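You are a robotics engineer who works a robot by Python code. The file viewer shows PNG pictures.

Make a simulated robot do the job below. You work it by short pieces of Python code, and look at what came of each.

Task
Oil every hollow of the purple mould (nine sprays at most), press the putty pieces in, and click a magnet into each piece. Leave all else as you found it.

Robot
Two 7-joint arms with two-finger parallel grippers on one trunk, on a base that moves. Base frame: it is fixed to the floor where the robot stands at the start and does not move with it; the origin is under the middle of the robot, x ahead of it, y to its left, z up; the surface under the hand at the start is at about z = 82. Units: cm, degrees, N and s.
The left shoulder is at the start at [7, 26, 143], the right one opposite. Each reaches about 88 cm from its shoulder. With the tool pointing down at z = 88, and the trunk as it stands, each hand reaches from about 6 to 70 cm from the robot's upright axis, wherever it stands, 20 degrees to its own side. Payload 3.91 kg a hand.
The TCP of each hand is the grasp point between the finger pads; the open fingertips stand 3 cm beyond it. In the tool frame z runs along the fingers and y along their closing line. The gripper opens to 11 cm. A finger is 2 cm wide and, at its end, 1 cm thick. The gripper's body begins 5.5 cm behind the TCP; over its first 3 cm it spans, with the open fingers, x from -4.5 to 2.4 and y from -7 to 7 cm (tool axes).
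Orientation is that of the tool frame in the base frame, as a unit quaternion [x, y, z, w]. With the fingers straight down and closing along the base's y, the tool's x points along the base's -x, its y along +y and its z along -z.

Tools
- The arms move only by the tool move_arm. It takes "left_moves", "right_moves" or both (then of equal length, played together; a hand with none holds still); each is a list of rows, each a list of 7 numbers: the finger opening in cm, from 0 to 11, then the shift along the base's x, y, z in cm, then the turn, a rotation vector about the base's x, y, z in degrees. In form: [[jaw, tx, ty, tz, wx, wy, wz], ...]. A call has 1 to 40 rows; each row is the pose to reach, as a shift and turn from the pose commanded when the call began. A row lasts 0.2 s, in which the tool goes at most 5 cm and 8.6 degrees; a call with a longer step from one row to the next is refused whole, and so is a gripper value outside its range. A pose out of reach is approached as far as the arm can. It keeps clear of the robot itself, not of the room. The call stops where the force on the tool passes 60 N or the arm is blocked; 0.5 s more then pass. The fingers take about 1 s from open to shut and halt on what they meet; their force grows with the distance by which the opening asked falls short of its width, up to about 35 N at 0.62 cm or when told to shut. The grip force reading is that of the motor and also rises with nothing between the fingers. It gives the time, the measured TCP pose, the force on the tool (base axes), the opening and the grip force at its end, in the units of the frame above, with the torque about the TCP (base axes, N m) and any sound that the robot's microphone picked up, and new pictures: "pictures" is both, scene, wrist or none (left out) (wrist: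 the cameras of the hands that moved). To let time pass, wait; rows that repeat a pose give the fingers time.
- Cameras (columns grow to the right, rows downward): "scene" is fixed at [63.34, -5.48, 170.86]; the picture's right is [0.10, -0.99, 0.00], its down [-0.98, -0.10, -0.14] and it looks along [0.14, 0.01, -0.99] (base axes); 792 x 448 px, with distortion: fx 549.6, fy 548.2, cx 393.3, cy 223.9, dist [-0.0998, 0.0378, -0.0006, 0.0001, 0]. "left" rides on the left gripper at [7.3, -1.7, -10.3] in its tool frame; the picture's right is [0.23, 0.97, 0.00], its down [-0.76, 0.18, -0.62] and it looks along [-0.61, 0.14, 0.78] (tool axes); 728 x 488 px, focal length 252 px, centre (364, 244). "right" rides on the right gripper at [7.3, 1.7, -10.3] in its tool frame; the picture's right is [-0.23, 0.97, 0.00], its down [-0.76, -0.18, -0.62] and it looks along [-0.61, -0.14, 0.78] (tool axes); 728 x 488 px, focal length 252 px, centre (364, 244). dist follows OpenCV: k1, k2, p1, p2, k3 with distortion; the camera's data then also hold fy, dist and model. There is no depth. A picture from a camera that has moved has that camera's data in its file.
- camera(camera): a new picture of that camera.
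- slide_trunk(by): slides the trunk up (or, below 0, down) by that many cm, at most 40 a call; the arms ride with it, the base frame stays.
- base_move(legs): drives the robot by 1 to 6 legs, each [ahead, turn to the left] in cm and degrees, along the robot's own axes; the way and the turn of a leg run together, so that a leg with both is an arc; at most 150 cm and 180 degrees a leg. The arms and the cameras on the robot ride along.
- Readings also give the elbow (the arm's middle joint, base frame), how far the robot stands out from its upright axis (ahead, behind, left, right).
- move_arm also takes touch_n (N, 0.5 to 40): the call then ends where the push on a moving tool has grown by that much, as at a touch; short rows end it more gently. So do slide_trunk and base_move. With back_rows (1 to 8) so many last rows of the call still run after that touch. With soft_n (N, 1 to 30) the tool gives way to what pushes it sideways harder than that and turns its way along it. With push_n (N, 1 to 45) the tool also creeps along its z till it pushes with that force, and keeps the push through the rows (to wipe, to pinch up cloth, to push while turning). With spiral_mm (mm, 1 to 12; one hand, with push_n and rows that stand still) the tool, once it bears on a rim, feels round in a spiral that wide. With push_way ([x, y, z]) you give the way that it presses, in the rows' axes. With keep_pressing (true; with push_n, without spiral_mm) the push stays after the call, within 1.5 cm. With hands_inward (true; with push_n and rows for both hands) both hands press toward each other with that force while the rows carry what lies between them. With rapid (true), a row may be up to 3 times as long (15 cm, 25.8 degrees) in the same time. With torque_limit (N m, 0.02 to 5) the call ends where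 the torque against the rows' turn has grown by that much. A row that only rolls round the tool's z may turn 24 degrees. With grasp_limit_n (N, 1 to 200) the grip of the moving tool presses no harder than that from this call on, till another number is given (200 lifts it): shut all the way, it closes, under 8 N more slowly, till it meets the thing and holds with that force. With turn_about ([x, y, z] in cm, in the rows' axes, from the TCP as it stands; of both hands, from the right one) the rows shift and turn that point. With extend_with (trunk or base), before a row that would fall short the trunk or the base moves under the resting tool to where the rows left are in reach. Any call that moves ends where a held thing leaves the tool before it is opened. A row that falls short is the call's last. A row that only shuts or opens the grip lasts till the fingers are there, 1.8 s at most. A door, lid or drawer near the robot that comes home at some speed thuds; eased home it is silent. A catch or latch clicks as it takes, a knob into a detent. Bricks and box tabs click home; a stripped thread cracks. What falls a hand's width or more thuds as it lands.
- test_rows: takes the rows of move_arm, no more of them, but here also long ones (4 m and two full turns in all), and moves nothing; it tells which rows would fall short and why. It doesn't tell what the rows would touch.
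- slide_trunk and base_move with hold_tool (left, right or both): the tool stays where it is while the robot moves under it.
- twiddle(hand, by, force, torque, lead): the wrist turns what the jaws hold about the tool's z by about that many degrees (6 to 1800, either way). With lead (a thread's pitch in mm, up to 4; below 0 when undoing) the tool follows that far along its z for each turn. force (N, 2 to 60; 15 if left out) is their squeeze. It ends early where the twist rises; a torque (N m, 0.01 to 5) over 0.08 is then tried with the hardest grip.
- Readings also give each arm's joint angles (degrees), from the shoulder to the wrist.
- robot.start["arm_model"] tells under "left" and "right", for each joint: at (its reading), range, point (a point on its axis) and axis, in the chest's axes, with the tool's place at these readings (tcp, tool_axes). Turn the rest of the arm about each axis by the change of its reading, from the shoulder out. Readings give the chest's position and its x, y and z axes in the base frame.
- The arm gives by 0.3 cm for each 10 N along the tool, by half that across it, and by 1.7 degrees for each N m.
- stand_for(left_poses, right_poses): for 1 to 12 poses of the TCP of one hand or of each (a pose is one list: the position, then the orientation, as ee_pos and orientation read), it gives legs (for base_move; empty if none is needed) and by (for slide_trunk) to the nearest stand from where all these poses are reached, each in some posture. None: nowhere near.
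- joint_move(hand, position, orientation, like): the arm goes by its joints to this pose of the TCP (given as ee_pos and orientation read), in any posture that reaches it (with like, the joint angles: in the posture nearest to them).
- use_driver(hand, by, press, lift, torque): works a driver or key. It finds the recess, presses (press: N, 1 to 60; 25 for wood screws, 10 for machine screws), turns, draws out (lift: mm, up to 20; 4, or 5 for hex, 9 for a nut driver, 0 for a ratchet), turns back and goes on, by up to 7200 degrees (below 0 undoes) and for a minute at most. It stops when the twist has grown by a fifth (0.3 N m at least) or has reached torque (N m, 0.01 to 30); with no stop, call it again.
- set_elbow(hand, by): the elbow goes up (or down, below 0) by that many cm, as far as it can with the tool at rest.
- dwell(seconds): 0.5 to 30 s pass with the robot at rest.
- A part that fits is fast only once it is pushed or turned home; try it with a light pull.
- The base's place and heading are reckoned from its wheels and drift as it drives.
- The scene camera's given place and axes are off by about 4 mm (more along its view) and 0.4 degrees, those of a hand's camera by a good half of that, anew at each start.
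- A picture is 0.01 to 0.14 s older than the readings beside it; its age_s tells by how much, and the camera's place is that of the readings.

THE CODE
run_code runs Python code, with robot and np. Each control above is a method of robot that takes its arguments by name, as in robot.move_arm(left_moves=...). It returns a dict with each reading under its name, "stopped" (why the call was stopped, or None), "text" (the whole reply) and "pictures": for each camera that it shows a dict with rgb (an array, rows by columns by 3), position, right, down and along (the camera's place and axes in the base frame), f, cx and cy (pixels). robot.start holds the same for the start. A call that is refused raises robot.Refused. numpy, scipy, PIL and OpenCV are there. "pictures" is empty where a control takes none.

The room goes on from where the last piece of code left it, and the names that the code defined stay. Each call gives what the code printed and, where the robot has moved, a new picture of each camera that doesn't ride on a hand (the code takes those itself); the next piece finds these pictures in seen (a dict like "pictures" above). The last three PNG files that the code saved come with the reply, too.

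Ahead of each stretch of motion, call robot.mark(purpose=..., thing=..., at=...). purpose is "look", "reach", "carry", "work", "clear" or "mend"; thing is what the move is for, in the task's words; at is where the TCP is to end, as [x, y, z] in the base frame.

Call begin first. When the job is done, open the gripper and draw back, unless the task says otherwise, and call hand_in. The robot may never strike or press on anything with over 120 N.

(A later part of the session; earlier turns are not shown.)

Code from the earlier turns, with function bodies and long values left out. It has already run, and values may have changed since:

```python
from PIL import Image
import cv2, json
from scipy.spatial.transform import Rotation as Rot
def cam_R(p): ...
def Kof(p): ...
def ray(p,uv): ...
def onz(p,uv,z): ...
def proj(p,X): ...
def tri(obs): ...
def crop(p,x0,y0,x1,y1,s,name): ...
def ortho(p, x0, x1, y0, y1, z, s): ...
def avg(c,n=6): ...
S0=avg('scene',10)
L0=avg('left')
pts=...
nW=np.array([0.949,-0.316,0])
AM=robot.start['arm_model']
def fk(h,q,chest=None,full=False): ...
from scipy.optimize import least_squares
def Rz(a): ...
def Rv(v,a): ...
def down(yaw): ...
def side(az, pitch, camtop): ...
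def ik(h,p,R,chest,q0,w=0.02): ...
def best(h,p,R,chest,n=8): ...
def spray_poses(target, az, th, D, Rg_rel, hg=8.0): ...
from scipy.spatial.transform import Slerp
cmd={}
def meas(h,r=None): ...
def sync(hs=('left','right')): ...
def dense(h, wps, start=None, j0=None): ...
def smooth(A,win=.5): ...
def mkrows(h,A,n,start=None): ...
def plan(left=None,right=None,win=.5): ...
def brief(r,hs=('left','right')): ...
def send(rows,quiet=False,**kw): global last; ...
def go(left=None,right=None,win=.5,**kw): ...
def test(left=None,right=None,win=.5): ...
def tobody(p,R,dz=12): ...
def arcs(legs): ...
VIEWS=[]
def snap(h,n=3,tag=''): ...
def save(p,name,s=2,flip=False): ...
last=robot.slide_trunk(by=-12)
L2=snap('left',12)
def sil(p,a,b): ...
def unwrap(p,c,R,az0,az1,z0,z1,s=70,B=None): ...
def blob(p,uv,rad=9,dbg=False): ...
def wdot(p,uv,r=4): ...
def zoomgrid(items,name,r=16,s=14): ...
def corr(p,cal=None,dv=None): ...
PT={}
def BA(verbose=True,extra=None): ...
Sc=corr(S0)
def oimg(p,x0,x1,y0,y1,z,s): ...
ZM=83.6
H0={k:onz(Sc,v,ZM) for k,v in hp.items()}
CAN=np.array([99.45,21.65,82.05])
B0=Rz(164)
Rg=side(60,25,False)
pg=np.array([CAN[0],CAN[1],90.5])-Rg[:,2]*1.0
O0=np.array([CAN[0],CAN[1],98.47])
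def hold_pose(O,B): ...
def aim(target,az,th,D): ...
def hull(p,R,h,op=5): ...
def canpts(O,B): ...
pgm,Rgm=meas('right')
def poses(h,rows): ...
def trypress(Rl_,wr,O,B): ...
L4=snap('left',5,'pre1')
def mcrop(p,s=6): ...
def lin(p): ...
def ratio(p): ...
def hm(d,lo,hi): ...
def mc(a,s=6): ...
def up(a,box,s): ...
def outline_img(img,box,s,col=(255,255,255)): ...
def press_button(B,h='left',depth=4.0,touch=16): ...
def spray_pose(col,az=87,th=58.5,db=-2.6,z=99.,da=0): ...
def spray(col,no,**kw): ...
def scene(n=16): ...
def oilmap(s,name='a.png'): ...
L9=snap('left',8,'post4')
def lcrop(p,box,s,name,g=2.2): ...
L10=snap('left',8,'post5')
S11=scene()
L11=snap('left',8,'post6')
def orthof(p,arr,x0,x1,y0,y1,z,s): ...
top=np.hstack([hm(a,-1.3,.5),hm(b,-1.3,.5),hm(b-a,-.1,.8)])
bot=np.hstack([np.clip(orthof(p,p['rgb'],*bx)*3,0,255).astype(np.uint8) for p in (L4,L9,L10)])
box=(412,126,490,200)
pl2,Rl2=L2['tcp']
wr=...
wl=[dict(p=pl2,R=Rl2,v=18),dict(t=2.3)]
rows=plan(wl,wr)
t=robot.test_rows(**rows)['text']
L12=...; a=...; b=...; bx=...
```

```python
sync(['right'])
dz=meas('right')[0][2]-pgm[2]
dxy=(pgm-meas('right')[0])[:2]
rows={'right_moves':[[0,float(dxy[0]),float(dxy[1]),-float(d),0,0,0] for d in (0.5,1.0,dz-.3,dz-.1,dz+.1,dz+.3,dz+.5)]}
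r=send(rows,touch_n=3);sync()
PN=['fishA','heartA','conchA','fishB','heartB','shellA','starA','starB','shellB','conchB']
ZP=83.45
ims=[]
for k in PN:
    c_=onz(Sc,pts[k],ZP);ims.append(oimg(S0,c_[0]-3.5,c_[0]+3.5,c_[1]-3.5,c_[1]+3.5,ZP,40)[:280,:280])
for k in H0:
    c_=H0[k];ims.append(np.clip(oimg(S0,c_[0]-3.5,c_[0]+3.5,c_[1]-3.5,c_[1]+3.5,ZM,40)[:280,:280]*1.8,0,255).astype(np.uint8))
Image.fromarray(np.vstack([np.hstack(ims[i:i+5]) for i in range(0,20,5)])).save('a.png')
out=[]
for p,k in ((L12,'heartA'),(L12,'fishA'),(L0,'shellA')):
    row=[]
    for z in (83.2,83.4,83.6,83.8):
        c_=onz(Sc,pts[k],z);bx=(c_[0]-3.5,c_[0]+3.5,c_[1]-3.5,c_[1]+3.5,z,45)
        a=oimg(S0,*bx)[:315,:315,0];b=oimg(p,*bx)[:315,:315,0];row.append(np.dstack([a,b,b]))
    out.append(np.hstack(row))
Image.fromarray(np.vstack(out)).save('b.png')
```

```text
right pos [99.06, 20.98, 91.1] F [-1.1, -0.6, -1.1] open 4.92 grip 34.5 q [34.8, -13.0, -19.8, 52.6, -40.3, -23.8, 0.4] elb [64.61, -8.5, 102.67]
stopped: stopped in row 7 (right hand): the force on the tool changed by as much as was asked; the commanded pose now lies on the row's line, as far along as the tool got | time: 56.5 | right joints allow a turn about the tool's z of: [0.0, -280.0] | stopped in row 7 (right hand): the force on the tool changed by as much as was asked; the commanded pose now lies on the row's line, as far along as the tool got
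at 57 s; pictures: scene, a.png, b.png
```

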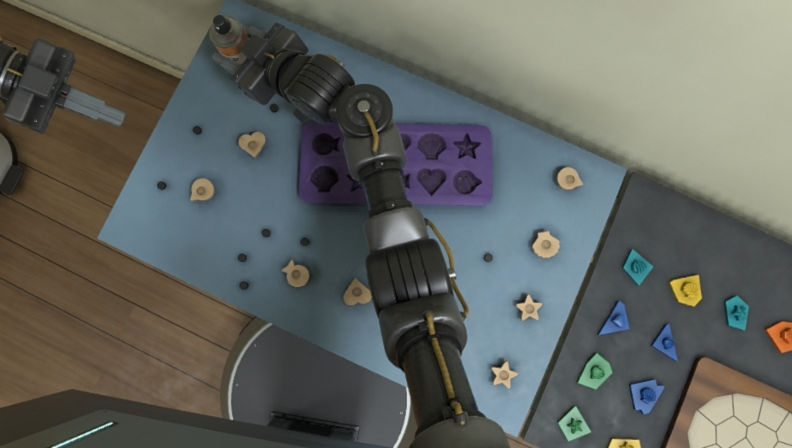

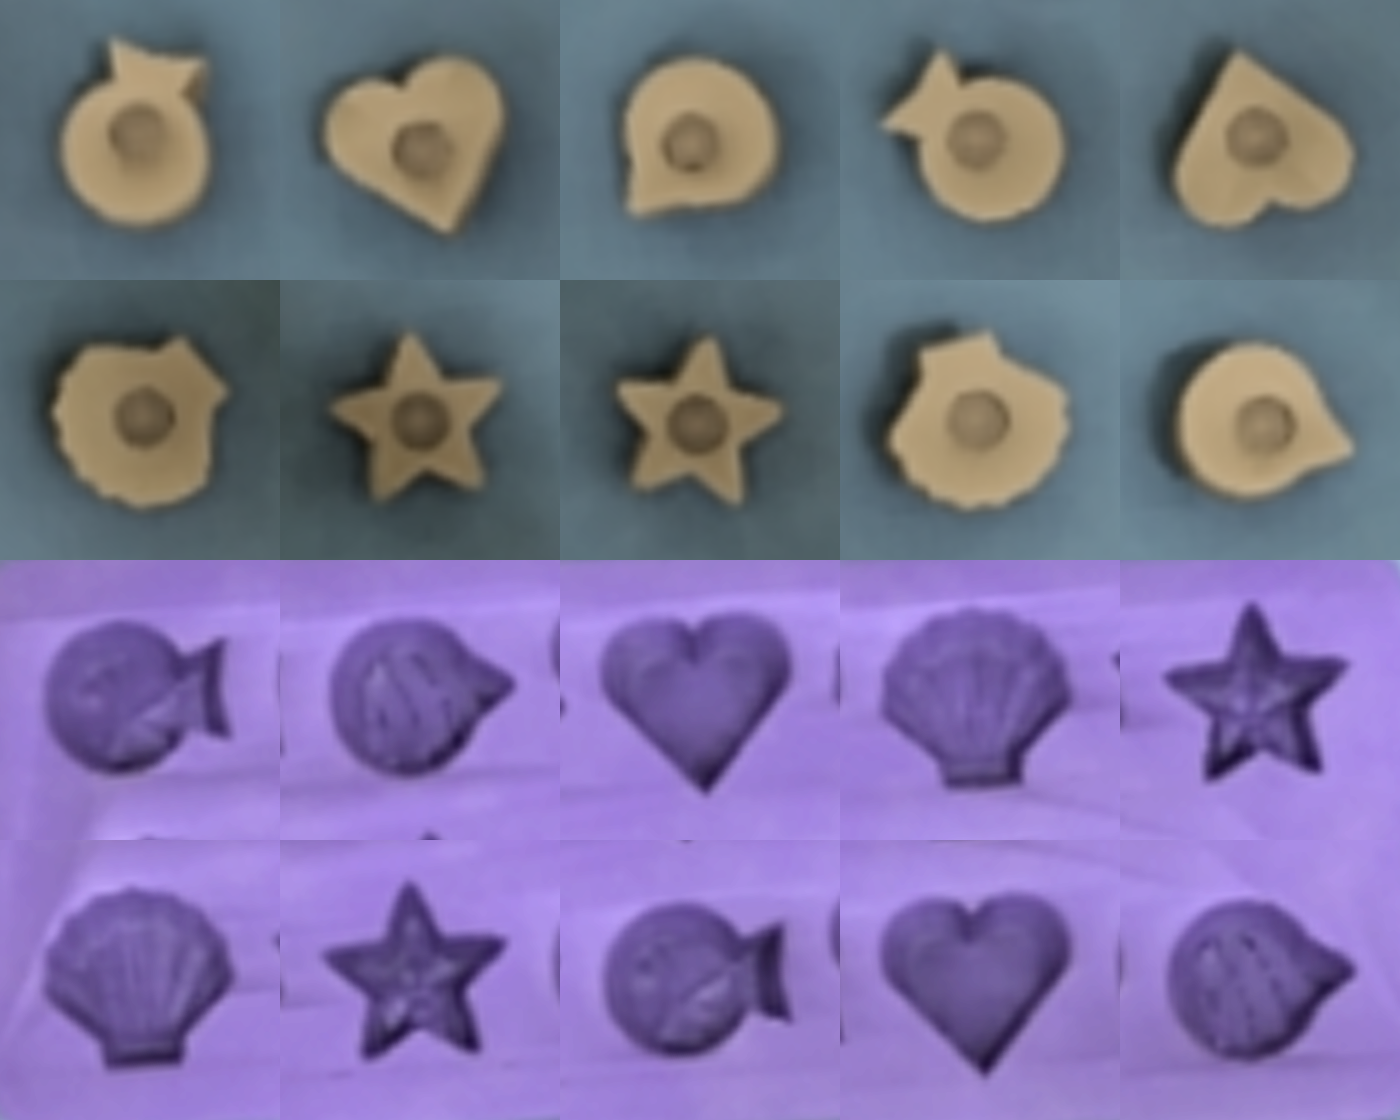

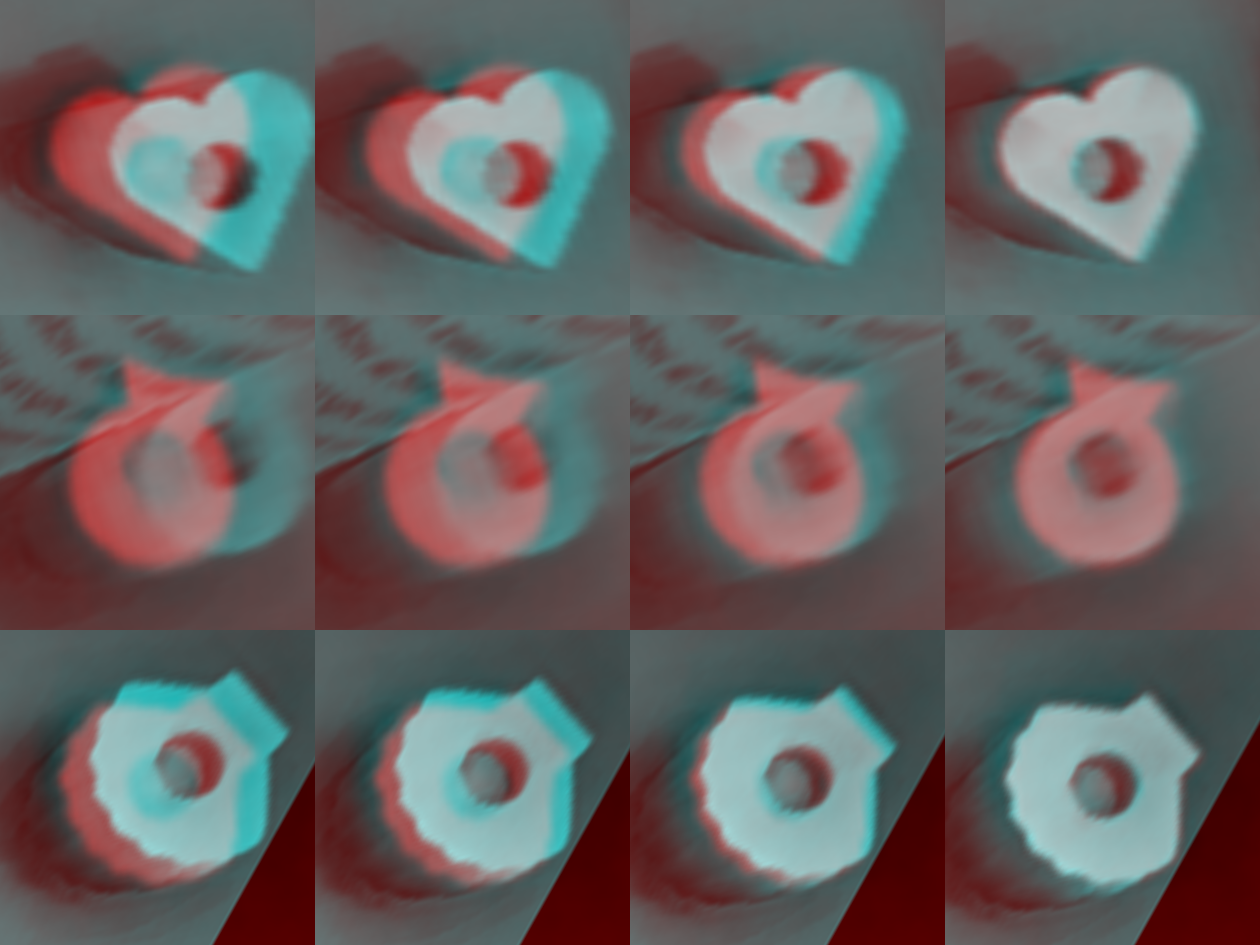

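```python
from scipy.ndimage import map_coordinates,gaussian_filter1d
ZP=83.83;ZT=82.04
def R2(a): a=np.radians(a);return np.array([[np.cos(a),-np.sin(a)],[np.sin(a),np.cos(a)]])
def samp(q,arr,XY,z):
    uv=proj(q,np.c_[XY.reshape(-1,2),np.full(XY.size//2,z)])
    ok=(uv[:,0]>1)&(uv[:,1]>1)&(uv[:,0]<arr.shape[1]-2)&(uv[:,1]<arr.shape[0]-2)
    v=map_coordinates(arr,[uv[:,1],uv[:,0]],order=3,mode='nearest');v[~ok]=np.nan
    return v.reshape(XY.shape[:-1])
def circle_fit(p,c0,z,r0=.76,ch=0,sgn=1,span=.3):
    q=corr(p);arr=p['rgb'][...,ch].astype(float);c_=np.array(c0[:2],float);r_=r0
    for it in range(3):
        a=np.arange(0,2*np.pi,np.pi/24);n=np.c_[np.cos(a),np.sin(a)];ts=np.arange(-span,span+.001,.01)
        v=samp(q,arr,c_+n[:,None]*(r_+ts)[None,:,None],z);g=gaussian_filter1d(np.nan_to_num(v),3,axis=1,order=1,mode='nearest')*sgn
        P_=c_+n*(r_+ts[g.argmax(1)])[:,None];w=np.clip(g.max(1)/np.percentile(g.max(1),70),0,1)
        s=least_squares(lambda x:w*(np.linalg.norm(P_-x[:2],axis=1)-x[2]),[*c_,r_],loss='cauchy',f_scale=.03).x;c_,r_=s[:2],s[2];span=max(span*.6,.12)
    return c_,r_
def contour_of(k):
    c_=onz(Sc,pts[k],ZP);s=50;im=oimg(S0,c_[0]-3.5,c_[0]+3.5,c_[1]-3.5,c_[1]+3.5,ZP,s)[...,0].astype(float)
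    hi=np.percentile(im,88);lo=np.percentile(im,25);m=(im>(hi+lo)/2).astype(np.uint8)
    cs,_=cv2.findContours(m,cv2.RETR_EXTERNAL,cv2.CHAIN_APPROX_NONE);c2=max(cs,key=cv2.contourArea)[:,0].astype(float)
    return np.c_[c_[0]+3.5-c2[:,1]/s,c_[1]+3.5-c2[:,0]/s]
def resample(C,n=120,sm=2):
    C=gaussian_filter1d(C,sm,axis=0,mode='wrap');C=np.r_[C,C[:1]];d=np.r_[0,np.cumsum(np.linalg.norm(np.diff(C,axis=0),axis=1))]
    t=np.linspace(0,d[-1],n,endpoint=False);P_=np.c_[np.interp(t,d,C[:,0]),np.interp(t,d,C[:,1])]
    T=np.roll(P_,-1,0)-np.roll(P_,1,0);N=np.c_[T[:,1],-T[:,0]];N/=np.linalg.norm(N,axis=1,keepdims=True)
    if (N*(P_-P_.mean(0))).sum()<0: N=-N
    return P_,N
from scipy.spatial import cKDTree
guess_off=dict(fishA=(.1,0),heartA=(-.25,-.05),conchA=(0,.2),fishB=(0,.1),heartB=(.05,.05))
PC={k:circle_fit(S0,onz(Sc,pts[k],ZP)[:2]+guess_off.get(k,(0,0)),ZP) for k in PN}
# rough direction of the shape's feature (tail, tip, hinge, one star arm), degrees in the base frame
ang0=dict(fishA=-13,heartA=197,conchA=140,fishB=48,heartB=12,shellA=-50,starA=8,starB=-8,shellB=15,conchB=-106)
TPL={}
for sh,k in dict(fish='fishB',heart='heartB',conch='conchB',shell='shellB',star='starA').items():
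    C=contour_of(k)-PC[k][0];tr_=cKDTree(C)
    def sym(x):
        L=(C-R2(x[0])@[0,x[1]])@R2(x[0]);M=L*[1,-1];return cKDTree(L).query(M)[0]
    s=least_squares(sym,[ang0[k],0.],diff_step=None,x_scale=[1,.02]).x
    best_=min(((np.mean(sym([a,o])**2),a,o) for a in np.arange(ang0[k]-8,ang0[k]+8,.25) for o in np.arange(-.08,.081,.02)))
    _,a,o=best_;L=(C-R2(a)@[0,o])@R2(a)
    M=L*[1,-1];i=cKDTree(M).query(L)[1];L=(L+M[i])/2
    TPL[sh]=resample(L);print(sh,a,round(o,2),np.sqrt(best_[0]).round(3),'pocket r',PC[k][1].round(2),'ext',L.min(0).round(2),L.max(0).round(2))
def shape(k): return k.rstrip('AB12')
def fit_outline(p,sh,pose,z,kind='piece',span=.35,mask=None,off0=0.,fixoff=False):
    q=corr(p);arr=p['rgb'][...,0 if kind=='piece' else 2].astype(float);sgn=-1 if kind=='piece' else 1
    T,N=TPL[sh];x=np.array([*pose,off0],float)
    for it in range(4):
        Rm=R2(x[2]);Pw=x[:2]+(T+N*x[3])@Rm.T;Nw=N@Rm.T;ts=np.arange(-span,span+.001,.01)
        v=samp(q,arr,Pw[:,None]+Nw[:,None]*ts[None,:,None],z);bad=np.isnan(v).any(1)
        if mask is not None:
            uv=proj(q,np.c_[Pw,np.full(len(Pw),z)]).round().astype(int);uv[:,0]=uv[:,0].clip(0,mask.shape[1]-1);uv[:,1]=uv[:,1].clip(0,mask.shape[0]-1);bad|=mask[uv[:,1],uv[:,0]]
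        g=gaussian_filter1d(np.nan_to_num(v),3,axis=1,order=1,mode='nearest')*sgn;j=g.argmax(1)
        E=Pw+Nw*ts[j][:,None];gm=g.max(1);w=np.clip(gm/np.percentile(gm[~bad],60),0,1)*~bad*(j>0)*(j<len(ts)-1)
        def f(y): Rm=R2(y[2]);return np.r_[w*(((E-y[:2]-T@Rm.T)*(N@Rm.T)).sum(1)-y[3]),(y[3]-off0)*(20 if fixoff else 0)]
        s=least_squares(f,x,loss='cauchy',f_scale=.03,x_scale=[1,1,20,1]);x=s.x;span=max(span*.6,.12)
    r_=f(x)[:-1];return x,float(np.sqrt(np.median(r_[w>.3]**2))),int((w>.3).sum())
PP={};HP={}
for k in PN:
    x,e,n=fit_outline(S0,shape(k),[*PC[k][0],ang0[k]],ZP);PP[k]=x[:3];print(k,x.round(2),round(e,3),n,'pocket',(PC[k][0]-x[:2]).round(2))
hang=dict(fish=-85.6,conch=-85.6,heart=184.4,shell=184.4,star=4.4)
for k in H0:
    x,e,n=fit_outline(S0,shape(k),[*H0[k][:2],hang[shape(k)]],ZM,'hollow',span=.45,off0=.1);HP[k]=x[:3];print(k,x.round(2),round(e,3),n)
def overlay(p,items,z,s=40,half=3.5,gain=1.):
    ims=[]
    for sh,x in items:
        im=np.ascontiguousarray(np.clip(oimg(p,x[0]-half,x[0]+half,x[1]-half,x[1]+half,z,s)[:int(2*half*s),:int(2*half*s)]*gain,0,255).astype(np.uint8))
        T=(TPL[sh][0]+TPL[sh][1]*(x[3] if len(x)>3 else 0))@R2(x[2]).T
        for t_ in T: cv2.circle(im,(int((half-t_[1])*s*16),int((half-t_[0])*s*16)),12,(255,0,0),-1,cv2.LINE_AA,4)
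        cv2.drawMarker(im,(int(half*s),int(half*s)),(255,0,0),cv2.MARKER_CROSS,8);ims.append(im)
    return ims
ims=overlay(S0,[(shape(k),PP[k]) for k in PN],ZP)+overlay(S0,[(shape(k),HP[k]) for k in H0],ZM,gain=1.8)
Image.fromarray(np.vstack([np.hstack(ims[i:i+5]) for i in range(0,20,5)])).save('a.png')
```

```text
fish 52.0 -0.04 0.028 pocket r 0.75 ext [-2.19 -1.78] [2.07 1.78]
heart 13.5 0.0 0.025 pocket r 0.77 ext [-1.98 -2.21] [2.12 2.2 ]
conch -107.0 0.04 0.023 pocket r 0.76 ext [-2.12 -1.87] [2.25 1.88]
shell 16.5 -0.02 0.023 pocket r 0.79 ext [-2.14 -2.25] [2.05 2.24]
star 7.25 0.0 0.056 pocket r 0.74 ext [-1.8  -2.16] [2.37 2.14]
fishA [ 9.839e+01  1.362e+01 -1.237e+01  5.000e-02] 0.021 120 pocket [-0.    0.01]
heartA [8.5810e+01 1.8800e+01 1.9764e+02 4.0000e-02] 0.019 120 pocket [-0.05  0.  ]
conchA [7.7360e+01 2.6230e+01 1.3905e+02 2.0000e-02] 0.017 120 pocket [-0.  0.]
fishB [6.543e+01 9.120e+00 5.231e+01 2.000e-02] 0.009 120 pocket [-0.04  0.01]
heartB [ 6.359e+01 -7.600e-01  1.353e+01  2.000e-02] 0.009 120 pocket [-0.02 -0.01]
shellA [ 6.142e+01 -1.470e+01 -4.869e+01  1.000e-02] 0.011 120 pocket [ 0.01 -0.04]
starA [ 6.346e+01 -2.812e+01  7.200e+00 -1.000e-02] 0.015 120 pocket [ 0.02 -0.03]
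starB [ 5.280e+01 -2.484e+01 -8.110e+00 -2.000e-02] 0.018 120 pocket [ 0.   -0.04]
shellB [ 7.394e+01 -3.016e+01  1.607e+01  2.000e-02] 0.009 120 pocket [-0.01 -0.01]
conchB [ 8.5090e+01 -3.3560e+01 -1.0692e+02  2.0000e-02] 0.009 120 pocket [-0.05 -0.  ]
fish1 [ 87.03   6.79 -86.19   0.16] 0.013 120
conch1 [ 87.47   1.02 -82.27   0.14] 0.018 120
heart1 [ 8.7920e+01 -4.7500e+00  1.8444e+02  1.6000e-01] 0.015 120
shell1 [ 8.8350e+01 -1.0510e+01  1.8441e+02  1.6000e-01] 0.014 120
star1 [ 8.879e+01 -1.629e+01  4.360e+00  6.000e-02] 0.027 120
shell2 [8.1190e+01 6.3500e+00 1.8397e+02 1.5000e-01] 0.01 120
star2 [8.16e+01 5.90e-01 4.19e+00 6.00e-02] 0.017 120
fish2 [ 82.04  -5.2  -86.35   0.16] 0.014 120
heart2 [ 8.2500e+01 -1.0960e+01  1.8424e+02  1.6000e-01] 0.011 120
conch2 [ 82.94 -16.73 -83.59   0.15] 0.018 120
at 57 s; pictures: a.png
```

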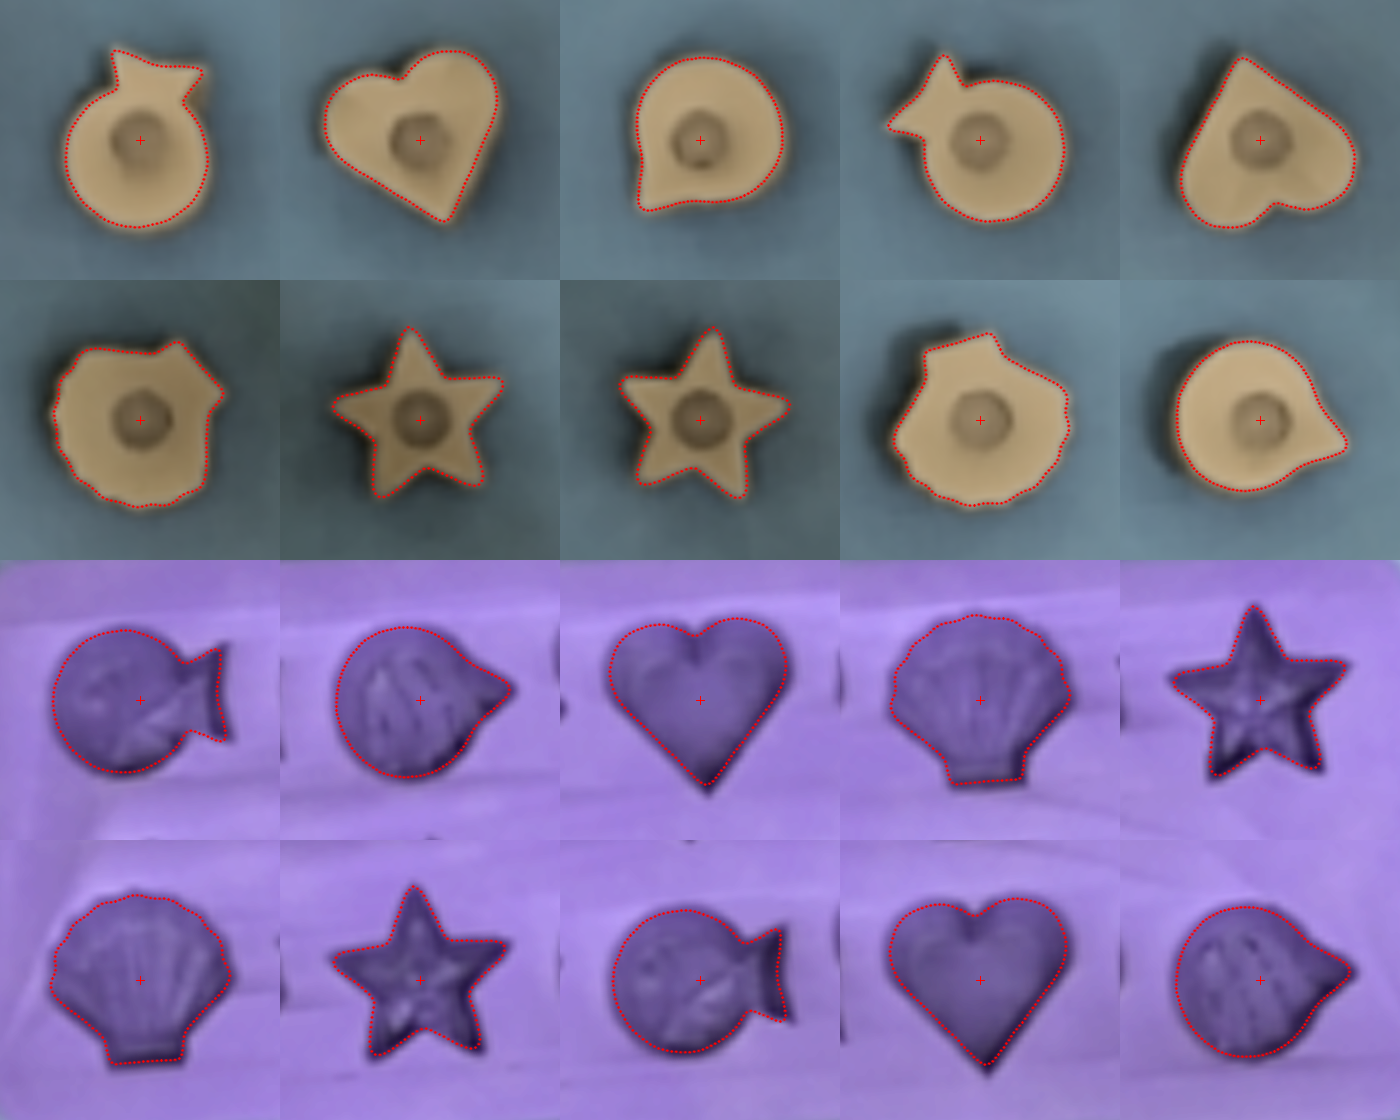

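```python
np.set_printoptions(suppress=True,linewidth=160)
# regular grid of hollows
order=[['fish1','conch1','heart1','shell1','star1'],['shell2','star2','fish2','heart2','conch2']]
# piece: hand, hollow, gamma (closing line in the piece frame), grip point in piece frame, rough pick yaw, turn sign
JOB=dict(heartA=('left','heart1',48.6,-24,-13),conchA=('left','conch1',60,-71,138),fishB=('left','fish2',90,52,-138),fishA=('left','fish1',0,78,-74),
 starA=('right','star1',0,25,-3),starB=('right','star2',0,10,12),heartB=('right','heart2',48.6,-28,171),shellA=('right','shell2',0,41,-127),shellB=('right','shell1',0,-74,168),conchB=('right','conch2',90,73,24))
def grip_geom(sh,gam):
    T=TPL[sh][0];d=R2(gam)@[1,0];t=R2(gam)@[0,1]
    t0=dict(fish=-.41*t[0],conch=-.25*t[0],heart=0.07*(-1 if gam>0 else 1)*1.,shell=0,star=0)[sh]
    m=np.abs(T@t-t0)<.9;a,b=(T[m]@d).max(),(T[m]@d).min()
    return d*(a+b)/2+t*t0,a-b
def near(a,ref,per): return a+per*np.round((ref-a)/per)
def pick_pose(k,pose=None):
    h,hol,gam,psi0,turn=JOB[k];x=np.array(PP[k] if pose is None else pose[:3],float);sh=shape(k)
    if sh=='star':
        best_=min((abs(near(x[2]+72*i-90,psi0,180)-psi0),i) for i in range(5));x[2]+=72*best_[1]
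    psi=near(x[2]+gam-90,psi0,180);g,w=grip_geom(sh,gam)
    return x[:2]+R2(x[2])@g,psi,w,x
def place_pose(k):
    h,hol,gam,psi0,turn=JOB[k];g,psi,w,x=pick_pose(k);H=HP[hol]
    d=near(H[2]-x[2],turn,72 if shape(k)=='star' else 360)
    return H[:2]+R2(d)@(g-x[:2]),psi+d
chest=(np.array(last['chest position']),np.array(last['chest axes']).T)
for k in JOB:
    g,psi,w,x=pick_pose(k);g2,psi2=place_pose(k);h=JOB[k][0]
    print(k,h,g.round(2),round(psi,1),'w',round(w,2),'->',g2.round(2),round(psi2,1),'u',(hull(np.r_[g,86.2],down(psi),h,w+1.2)@nW).max().round(1),(hull(np.r_[g2,87],down(psi2),h,w)@nW).max().round(1))
    for gg,pp in ((g,psi),(g2,psi2)): print('     ',best(h,np.r_[gg,86.5],down(pp),chest,5)[:1])
print('table far edge',[(onz(Sc,uv,82.04)@nW).round(1) for uv in [(300,31),(450,95),(560,143),(624,170)]])
crop(S0,480,90,660,200,7,'a.png')
```

```text
heartA left [85.95 19.29] -23.8 w 3.95 -> [88.17 -4.3 ] -37.0 u 80.8 90.2
      [(13, array([  76.,   16., -104.,   87.,  -71.,  -13.,  141.]), array([ 81.,  41., 121.]))]
      []
conchA left [77.6  26.09] -70.9 w 3.71 -> [87.39  1.29] 67.7 u 71.3 88.3
      [(15, array([  76.,   27., -111.,  111.,  -69.,  -21.,  105.]), array([ 79.,  48., 122.]))]
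      [(4, array([  30.,  -19.,  -31.,   67.,    4., -103.,  103.]), array([ 63.,  21., 102.]))]
fishB left [65.18  8.8 ] 52.3 w 3.55 -> [82.01 -4.79] -86.3 u 65.2 85.4
      []
      [(0, array([  75.,  -23., -110.,   50.,  -70.,   -2.,   83.]), array([ 75.,  16., 121.]))]
fishA left [98.33 13.63] 77.6 w 4.24 -> [87.02  6.85] 3.8 u 94.8 85.7
      [(16, array([  79.,   -7., -121.,   37.,  -62.,   16., -137.]), array([ 80.,  26., 122.]))]
      [(5, array([ 70.,  -3., -92.,  63., -79., -17., 162.]), array([ 79.,  28., 118.]))]
starA right [ 63.61 -28.44] 25.2 w 4.0 -> [ 88.92 -16.62] 22.4 u 75.0 95.1
      [(16, array([  62.,   62., -100.,  127.,  -68.,  -31.,  121.]), array([ 56., -50., 121.]))]
      [(4, array([  25.,   -7.,   11.,   85.,  -31., -111.,   -4.]), array([ 60., -14.,  98.]))]
starB right [ 52.86 -25.19] 9.9 w 4.0 -> [81.74  0.26] 22.2 u 63.4 83.0
      [(2, array([ -29.,   31.,  -19.,  142.,   53., -110.,  -32.]), array([ 26., -34., 101.]))]
      [(12, array([  75.,    8., -105.,   88.,  -72.,  -14.,  144.]), array([ 77., -21., 121.]))]
heartB right [63.41 -1.24] -27.9 w 3.95 -> [ 82.75 -10.52] 142.8 u 65.9 90.5
      []
      [(18, array([  79.,   22., -111.,   94.,  -66.,  -12.,   15.]), array([ 75., -30., 123.]))]
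shellA right [ 61.39 -14.67] 41.3 w 4.18 -> [81.24  6.35] -86.0 u 68.9 81.2
      [(9, array([  73.,   30., -122.,  135.,  -70.,  -38.,  147.]), array([ 72., -35., 120.]))]
      [(16, array([  78.,   -2., -112.,   83.,  -68.,   -9., -102.]), array([ 78., -15., 122.]))]
shellB right [ 73.9  -30.18] -73.9 w 4.18 -> [ 88.4  -10.51] 94.4 u 85.6 93.3
      []
      [(15, array([  77.,   19., -105.,   78.,  -69.,   -9.,   51.]), array([ 76., -28., 122.]))]
conchB right [ 85.16 -33.32] 73.1 w 3.74 -> [ 82.91 -16.48] 96.4 u 97.0 90.0
      [(19, array([  76.,   46., -104.,   81.,  -65.,   -6.,   48.]), array([ 67., -43., 123.]))]
      [(18, array([  78.,   30., -109.,   95.,  -66.,  -12.,   53.]), array([ 73., -35., 123.]))]
table far edge [np.float64(97.5), np.float64(97.2), np.float64(97.1), np.float64(97.2)]
at 57 s; pictures: a.png
```

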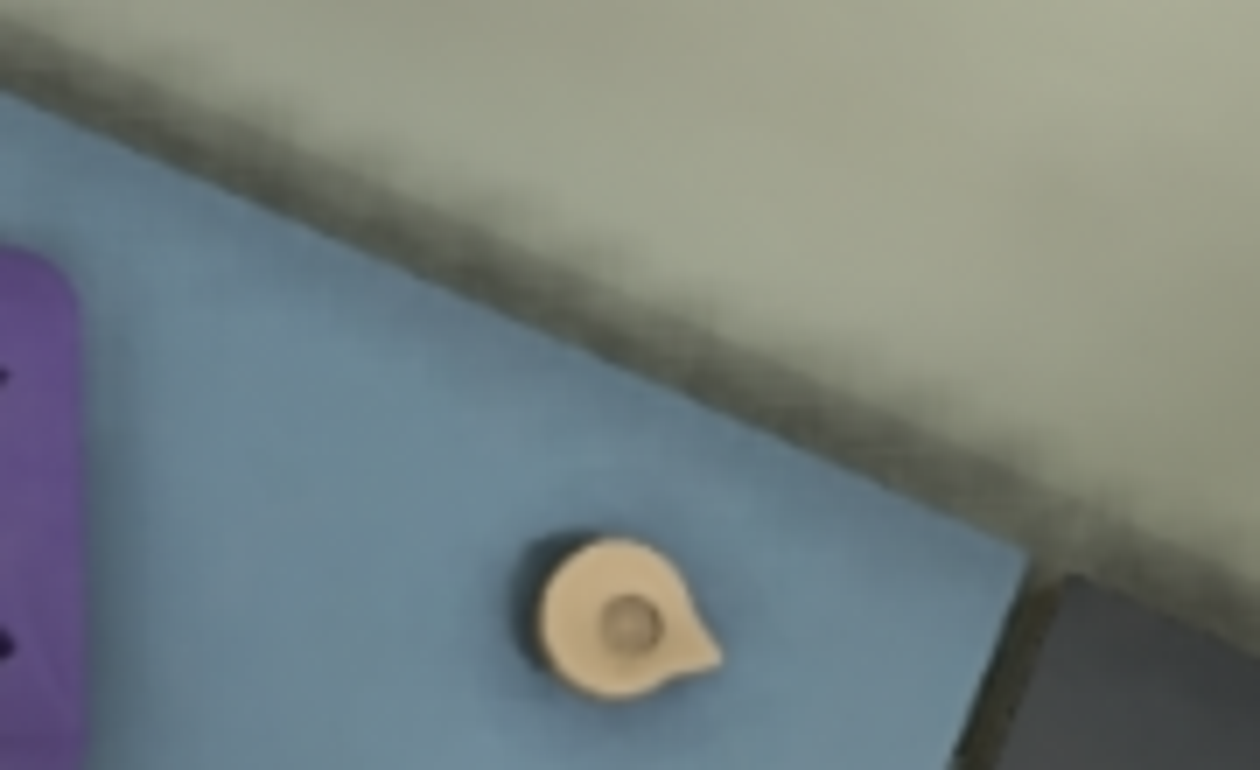

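```python
def ik_down(h,p,chest,seed=None,lean=None):
    # maximise the smallest joint margin over joints 1..6 with the tool pointing down (roll free)
    rg=np.array(AM[h]['range'])[:6];mid=rg.mean(1);half=(rg[:,1]-rg[:,0])/2
    q=np.array(seed if seed is not None else [75,15,-105,85,-68,-12.,0])
    zt=np.array([0,0,-1.]) if lean is None else lean
    for it in range(80):
        P_,T,pj,ax=fk(h,q,chest,True)
        e=np.r_[p-P_,(np.cross(T[:,2],zt)*20)[:2]]
        J=(np.r_[np.cross(ax,P_-pj).T,(ax.T*20)[:2]]*np.pi/180)[:,:6]
        Ji=J.T@np.linalg.inv(J@J.T+1e-4*np.eye(5))
        m=half-np.abs(q[:6]-mid);w=np.exp(-(m-m.min())/5);g=-np.sign(q[:6]-mid)*w*3
        dq=Ji@e+(np.eye(6)-Ji@J)@g*(it<70);dq*=min(1,10/np.abs(dq).max());q[:6]+=dq
    P_,T,pj,ax=fk(h,q,chest,True);m=half-np.abs(q[:6]-mid)
    psi=np.degrees(np.arctan2(-T[1,0],-T[0,0]))
    return (m.min() if np.linalg.norm(p-P_)<.1 else -99),q,psi,pj[3]
spots={**{k:PP[k][:2] for k in PN},**{k:PT[k][:2] for k in PT if k[0]=='m'},**{k:HP[k][:2] for k in HP}}
cfgs=[(-3.8,131),(-3.8,124),(-3.8,138),(-12,131),(-18,131)]
print(' '*8,cfgs)
for k,v in spots.items():
    s='%-8s'%k
    for hd,z in cfgs:
        ch=(np.array([35.55,9.9,z]),Rz(hd));s+=' | '+' '.join('%4.0f'%ik_down(h,np.r_[v,86.3],ch)[0] for h in ('left','right'))
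    print(s)
```

```text
[(-3.8, 131), (-3.8, 124), (-3.8, 138), (-12, 131), (-18, 131)]
fishA    |   16  -99 |   20  -20 |   -2  -99 |   25  -99 |   26  -99
heartA   |   26   -3 |   25    0 |   27  -11 |   26  -20 |   26  -31
conchA   |   25  -11 |   23   -9 |   27  -19 |   24  -27 |   20  -36
fishB    |   15   12 |   13   11 |   17   15 |   20    7 |   20    4
heartB   |    3   20 |    2   10 |    6   21 |    8   19 |   12   15
shellA   |  -16    9 |  -16   -2 |  -16   22 |   -8   15 |   -3   20
starA    |  -99   16 |  -52    6 |  -99   28 |  -57   22 |  -34   24
starB    |  -49    2 |  -47  -12 |  -94   15 |  -39    5 |  -28    9
shellB   |  -99   26 |  -99   22 |  -99   32 |  -99   26 |  -99   26
conchB   |  -99   27 |  -99   23 |  -99   31 |  -99   26 |  -99   26
m0       |   25  -11 |   24   -7 |   25  -99 |   26  -99 |   26  -99
m1       |   26  -99 |   24  -27 |   29  -99 |   26  -99 |   26  -99
m2       |   25  -32 |   22  -29 |   29  -99 |   24  -99 |   20  -99
m3       |   23    8 |   23    8 |   24    9 |   23    2 |   20   -4
m4       |   18   15 |   17   15 |   19   17 |   23    9 |   23    5
m5       |   21    3 |   12    2 |   23    5 |   16   -3 |   11   -8
m6       |   17    2 |    7    0 |   20    4 |   12   -3 |    8   -7
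m7       |   -4   17 |   -5    7 |   -3   23 |    2   22 |    7   22
m8       |   -6    8 |   -8   -3 |   -3   19 |   -1   14 |    2   18
m9       |  -36   24 |  -34   16 |  -99   29 |  -25   25 |  -13   25
fish1    |   17   16 |   18   17 |   15   15 |   25    5 |   26   -6
conch1   |    8   24 |   10   24 |    3   22 |   19   13 |   25    4
heart1   |   -8   26 |   -2   25 |  -23   27 |   10   20 |   18   12
shell1   |  -36   26 |  -17   25 |  -99   28 |   -7   25 |    7   18
star1    |  -99   26 |  -99   24 |  -99   29 |  -99   25 |  -16   23
shell2   |   18   19 |   18   20 |   17   19 |   25   11 |   25    4
star2    |   10   25 |   11   25 |    9   26 |   19   18 |   25   11
fish2    |    0   25 |    2   25 |   -6   27 |   11   25 |   18   18
heart2   |  -18   26 |  -13   25 |  -38   28 |   -0   26 |    9   25
conch2   |  -99   26 |  -26   24 |  -99   29 |  -18   26 |   -7   25
at 57 s; pictures: none, as the robot has not moved
```

```python
def tool(psi,lean=0): return side(psi,90-lean,False)
def tcp_for(tip,R): return np.array(tip,float)-R[:,2]*3
JOB['fishA']=('right','fish1',0,78,-74)
g,psi,w,x=pick_pose('fishA');g2,psi2=place_pose('fishA')
sync()
for lean in (15,20,25):
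    Rp=tool(psi,lean);Rq=tool(psi2,lean);dep=.72
    tip=np.r_[g-R2(psi)@[-dep*np.tan(np.radians(lean))*.5,0],ZP-dep]
    p1=tcp_for(tip,Rp);p2=tcp_for(np.r_[g2,84.1],Rq)
    print(lean,best('right',p1,Rp,chest,6)[:1],best('right',p2,Rq,chest,6)[:1])
    rows=plan(right=[dict(j=7.5,t=.6),dict(p=cmd['right'][0]-cmd['right'][1][:,2]*7,v=14),dict(p=p1+[0,0,3],R=Rp,j=5.6),dict(p=p1),dict(p=p1+[0,0,3]),dict(p=p2+[0,0,2],R=Rq),dict(p=p2)])
    print(len(rows['right_moves']),robot.test_rows(**rows)['text'])
```

```text
15 [(5, array([ 54., -18., -15.,  24., -39., -67., -20.]), array([ 72.,  -6., 112.]))] [(15, array([  28.,   -6.,  -56.,   85.,   58., -100.,   -9.]), array([ 60., -11.,  99.]))]
27 every row is in reach
20 [(7, array([ 54., -16., -17.,  25., -48., -61., -13.]), array([ 72.,  -7., 112.]))] [(20, array([ 25.,  -3., -55.,  90.,  47., -95.,   2.]), array([ 59., -13.,  98.]))]
27 every row is in reach
25 [(10, array([ 69., -13., -90.,  22., -56.,   7.,  41.]), array([ 75.,  -7., 118.]))] [(23, array([ 22.,   0., -49.,  96.,   4., -91.,  38.]), array([ 57., -15.,  97.]))]
26 every row is in reach
at 57 s; pictures: scene
```

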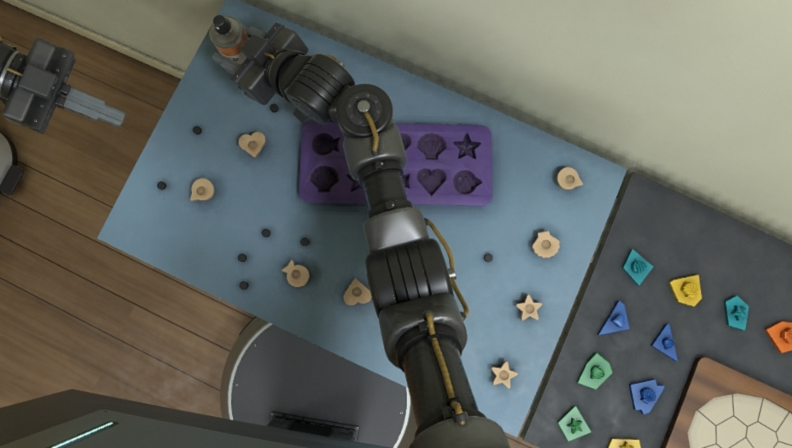

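```python
LEAN=dict(fishA=18)
Rp=tool(psi,18);dep=.72
p1=tcp_for(np.r_[g,ZP-dep],Rp)
def hullpts(p,R,h,op):
    s=1 if h=='right' else -1;L=[]
    for z in np.arange(-5,3.1,1):
        for y in(-op/2,op/2,-op/2-1-(3-z)*.15,op/2+1+(3-z)*.15):
            L+=[(x,y,z) for x in(-1,1)]
    L+=[(x,y,z) for x in(-2.4,0,2.4) for y in np.linspace(-5.6,5.6,7) for z in(-5.5,-8,-11)]+[(-4.5,y,z) for y in(-2,0,2) for z in(-5.5,-8.5)]
    L+=[(x,1.7*s+y,-10.3+z) for x in(6,9) for y in(-1.7,1.7) for z in(-2,2)]+[(5.3*np.cos(a),5.3*np.sin(a),z) for a in np.arange(0,6.3,.4) for z in(-15.5,-22.5)]
    return p+np.array(L)@R.T
def can_clear(X):
    r_=np.where(X[:,2]<96,2.5,np.where(X[:,2]<97.3,1.6,.9));d=np.hypot(X[:,0]-CAN[0],X[:,1]-CAN[1])-r_
    return np.hypot(np.maximum(d,0),np.maximum(X[:,2]-99,0)).min()
def check(rows,h,show=False):
    out=[]
    for (a,A),row in zip(poses(h,rows),rows[h+'_moves']):
        X=hullpts(a,A,h,row[0]);out.append((can_clear(X),(X@nW).max(),X[:,2].min()))
    out=np.array(out)
    if show: print(out.round(1).T)
    return out
r=send({'right_moves':[[7.5,0,0,0,0,0,0]]},quiet=True) if False else None
robot.mark(purpose='clear',thing='oil can',at=list(map(float,cmd['right'][0]-cmd['right'][1][:,2]*7)))
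r=send({'right_moves':[[7.5,0,0,0,0,0,0]]},quiet=True)
rows=plan(right=[dict(p=cmd['right'][0]-cmd['right'][1][:,2]*7.5,v=14),dict(p=p1+[0,0,2.5],R=Rp,j=5.6)])
check(rows,'right',True)
robot.mark(purpose='reach',thing='putty fish by the can',at=list(map(float,p1)))
r=send(rows)
R13=snap('right',6,'hover fishA');L13=snap('left',8,'');S13=scene();save(R13,'r.png');oilmap(S13)
```

```text
[[ 1.3  1.3  1.7  2.9  3.3  3.3  3.5  3.8  4.1  4.3  4.   3.9]
 [92.6 92.3 91.8 91.4 91.5 92.1 92.6 93.2 93.9 94.7 95.2 95.3]
 [86.6 87.3 88.5 89.5 90.1 89.8 88.7 87.7 86.8 85.9 85.4 85.3]]
right pos [98.09, 12.62, 88.17] F [0.5, -0.2, -0.4] open 5.6 grip 0.0 q [61.0, -15.3, -28.6, 19.0, -58.9, -51.0, 3.1] elb [74.59, -7.29, 115.76]
stopped: None | time: 60.7 | right joints allow a turn about the tool's z of: [100.0, -180.0]
at 61 s; pictures: scene, r.png, a.png
```

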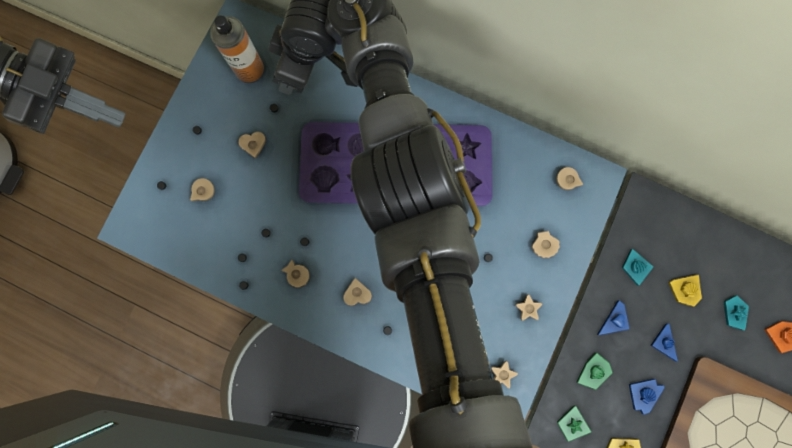

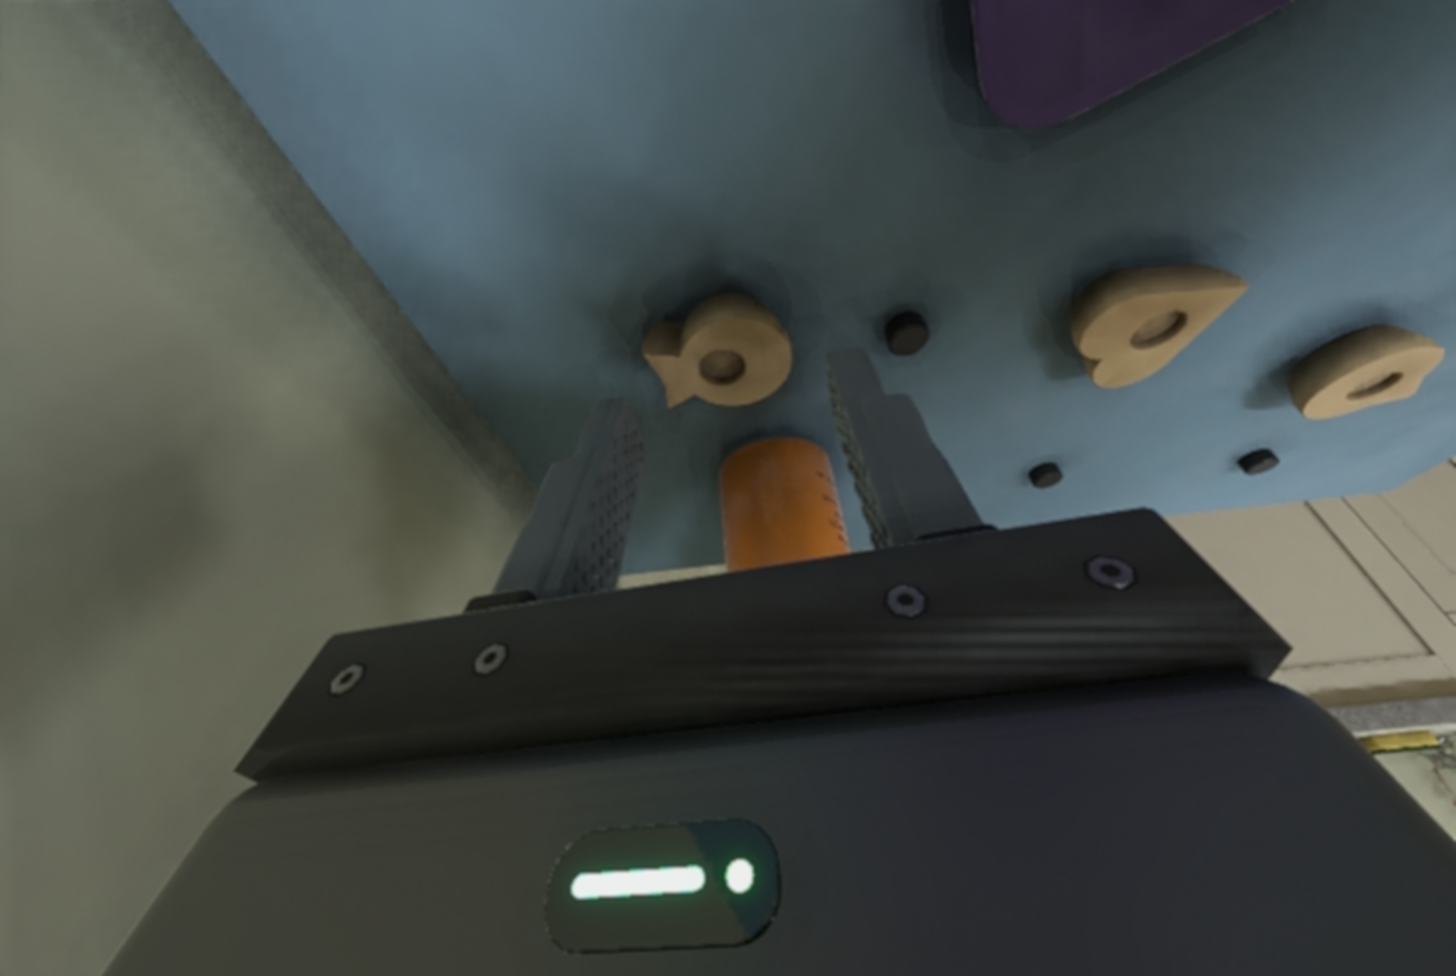

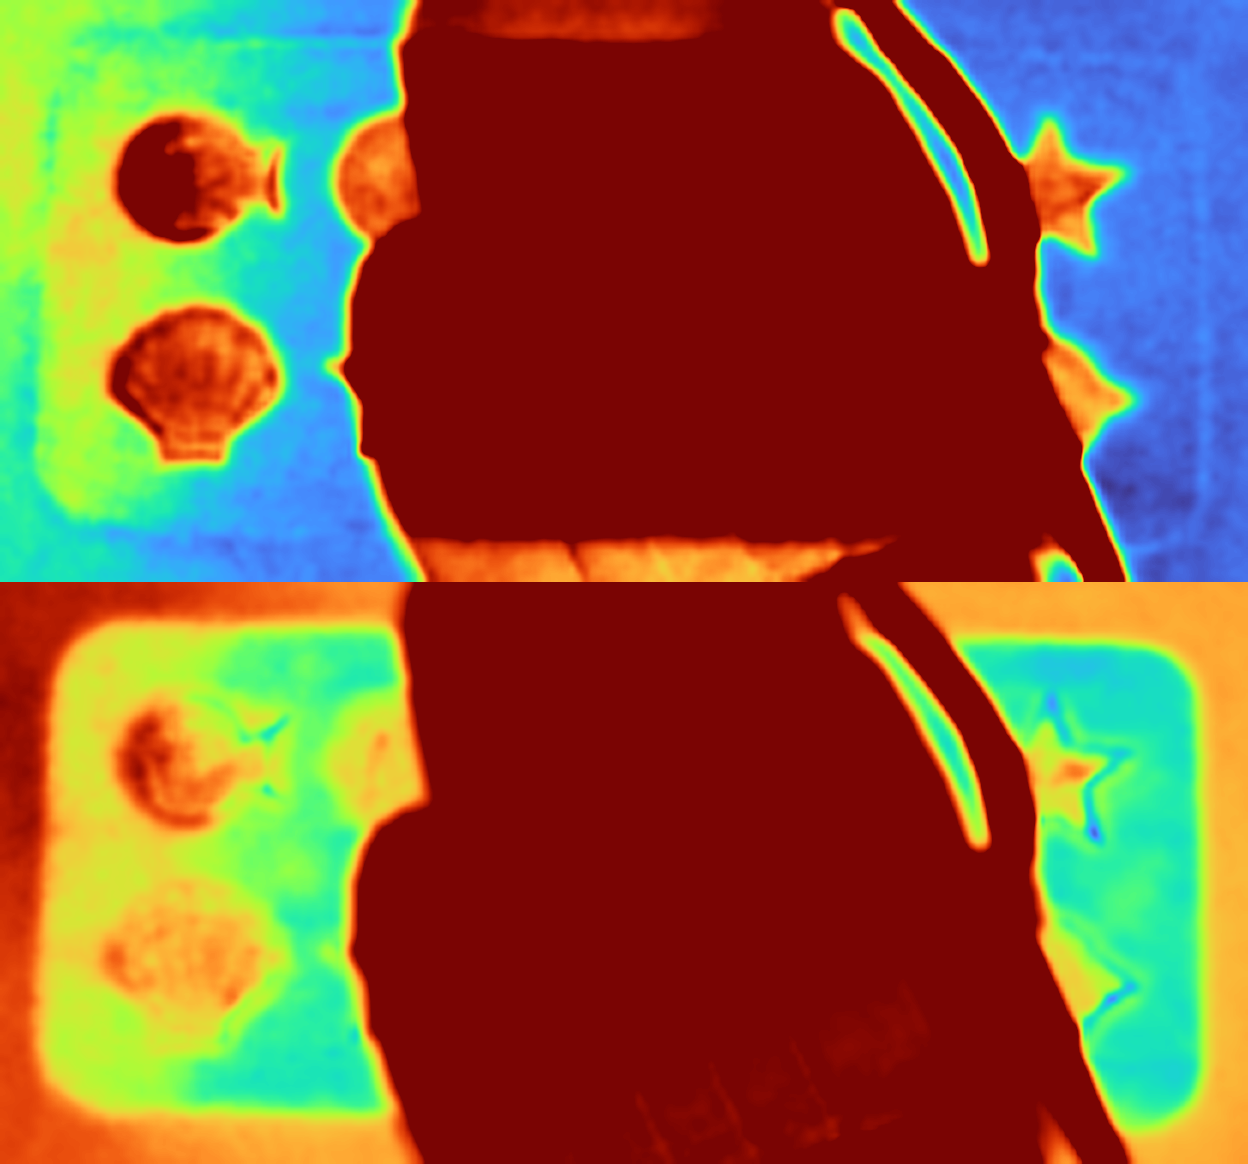

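```python
for k in ('fishA','heartA','conchA'):
    x,e,n=fit_outline(R13,shape(k),PP[k],ZP,span=.4);print(k,x.round(2),round(e,3),n,'vs',PP[k].round(2))
for k,uv in dict(m0=(453,166),m1=(522,237),m2=(629,231)).items():
    b_=blob(R13,uv,18 if k=='m0' else 13);print(k,b_[0].round(1),proj(corr(R13),PT[k]).round(1),(onz(corr(R13),b_[0],PT[k][2])-PT[k]).round(2))
def draw_fingers(p,box,s,w=.9,gain=2):
    q=corr(p);im=np.ascontiguousarray(np.clip(up(p['rgb'],box,s)*gain,0,255).astype(np.uint8));P_,R_=p['tcp'];o=p['open']/2
    def L(a,b,c):
        uv=(proj(q,P_+np.array([a,b],float)@R_.T)-box[:2]+.5)*s-.5;cv2.line(im,tuple(uv[0].round().astype(int)),tuple(uv[1].round().astype(int)),c,1,cv2.LINE_AA)
    for sg in(-1,1):
        for x in(-w,w): L((x,sg*o,3),(x,sg*o,-2),(255,0,0))
        L((-w,sg*o,3),(w,sg*o,3),(255,0,0));L((w,sg*o,3),(w,sg*(o+1),3),(0,255,0));L((w,sg*(o+1),3),(w,sg*(o+1),1),(0,255,0))
    return im
Image.fromarray(np.vstack([draw_fingers(R13,(260,150,490,280),6,1),draw_fingers(R2v if False else VIEWS[5],(260,150,490,280),6,1)])).save('a.png')
Image.fromarray(np.vstack([draw_fingers(L13,(260,150,490,280),6,1)])).save('b.png')
Image.fromarray(np.hstack(overlay(R13,[('fish',fit_outline(R13,'fish',PP['fishA'],ZP,span=.4)[0]),('fish',PP['fishA'])],ZP,80,gain=1.5))).save('c.png')
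```

```text
fishA [ 98.41  13.47 -12.06  -0.  ] 0.01 110 vs [ 98.39  13.62 -12.37]
heartA [ 85.87  18.59 197.91  -0.  ] 0.014 120 vs [ 85.81  18.8  197.64]
conchA [ 77.52  25.9  138.83  -0.02] 0.012 119 vs [ 77.36  26.23 139.05]
m0 [451.2 164.3] [452.4 168.5] [ 0.02 -0.4   0.  ]
m1 [521.8 237. ] [522.  238.7] [ 0.04 -0.37  0.  ]
m2 [628. 230.] [628.2 231.9] [ 0.17 -0.45  0.  ]
at 61 s; pictures: a.png, b.png, c.png
```

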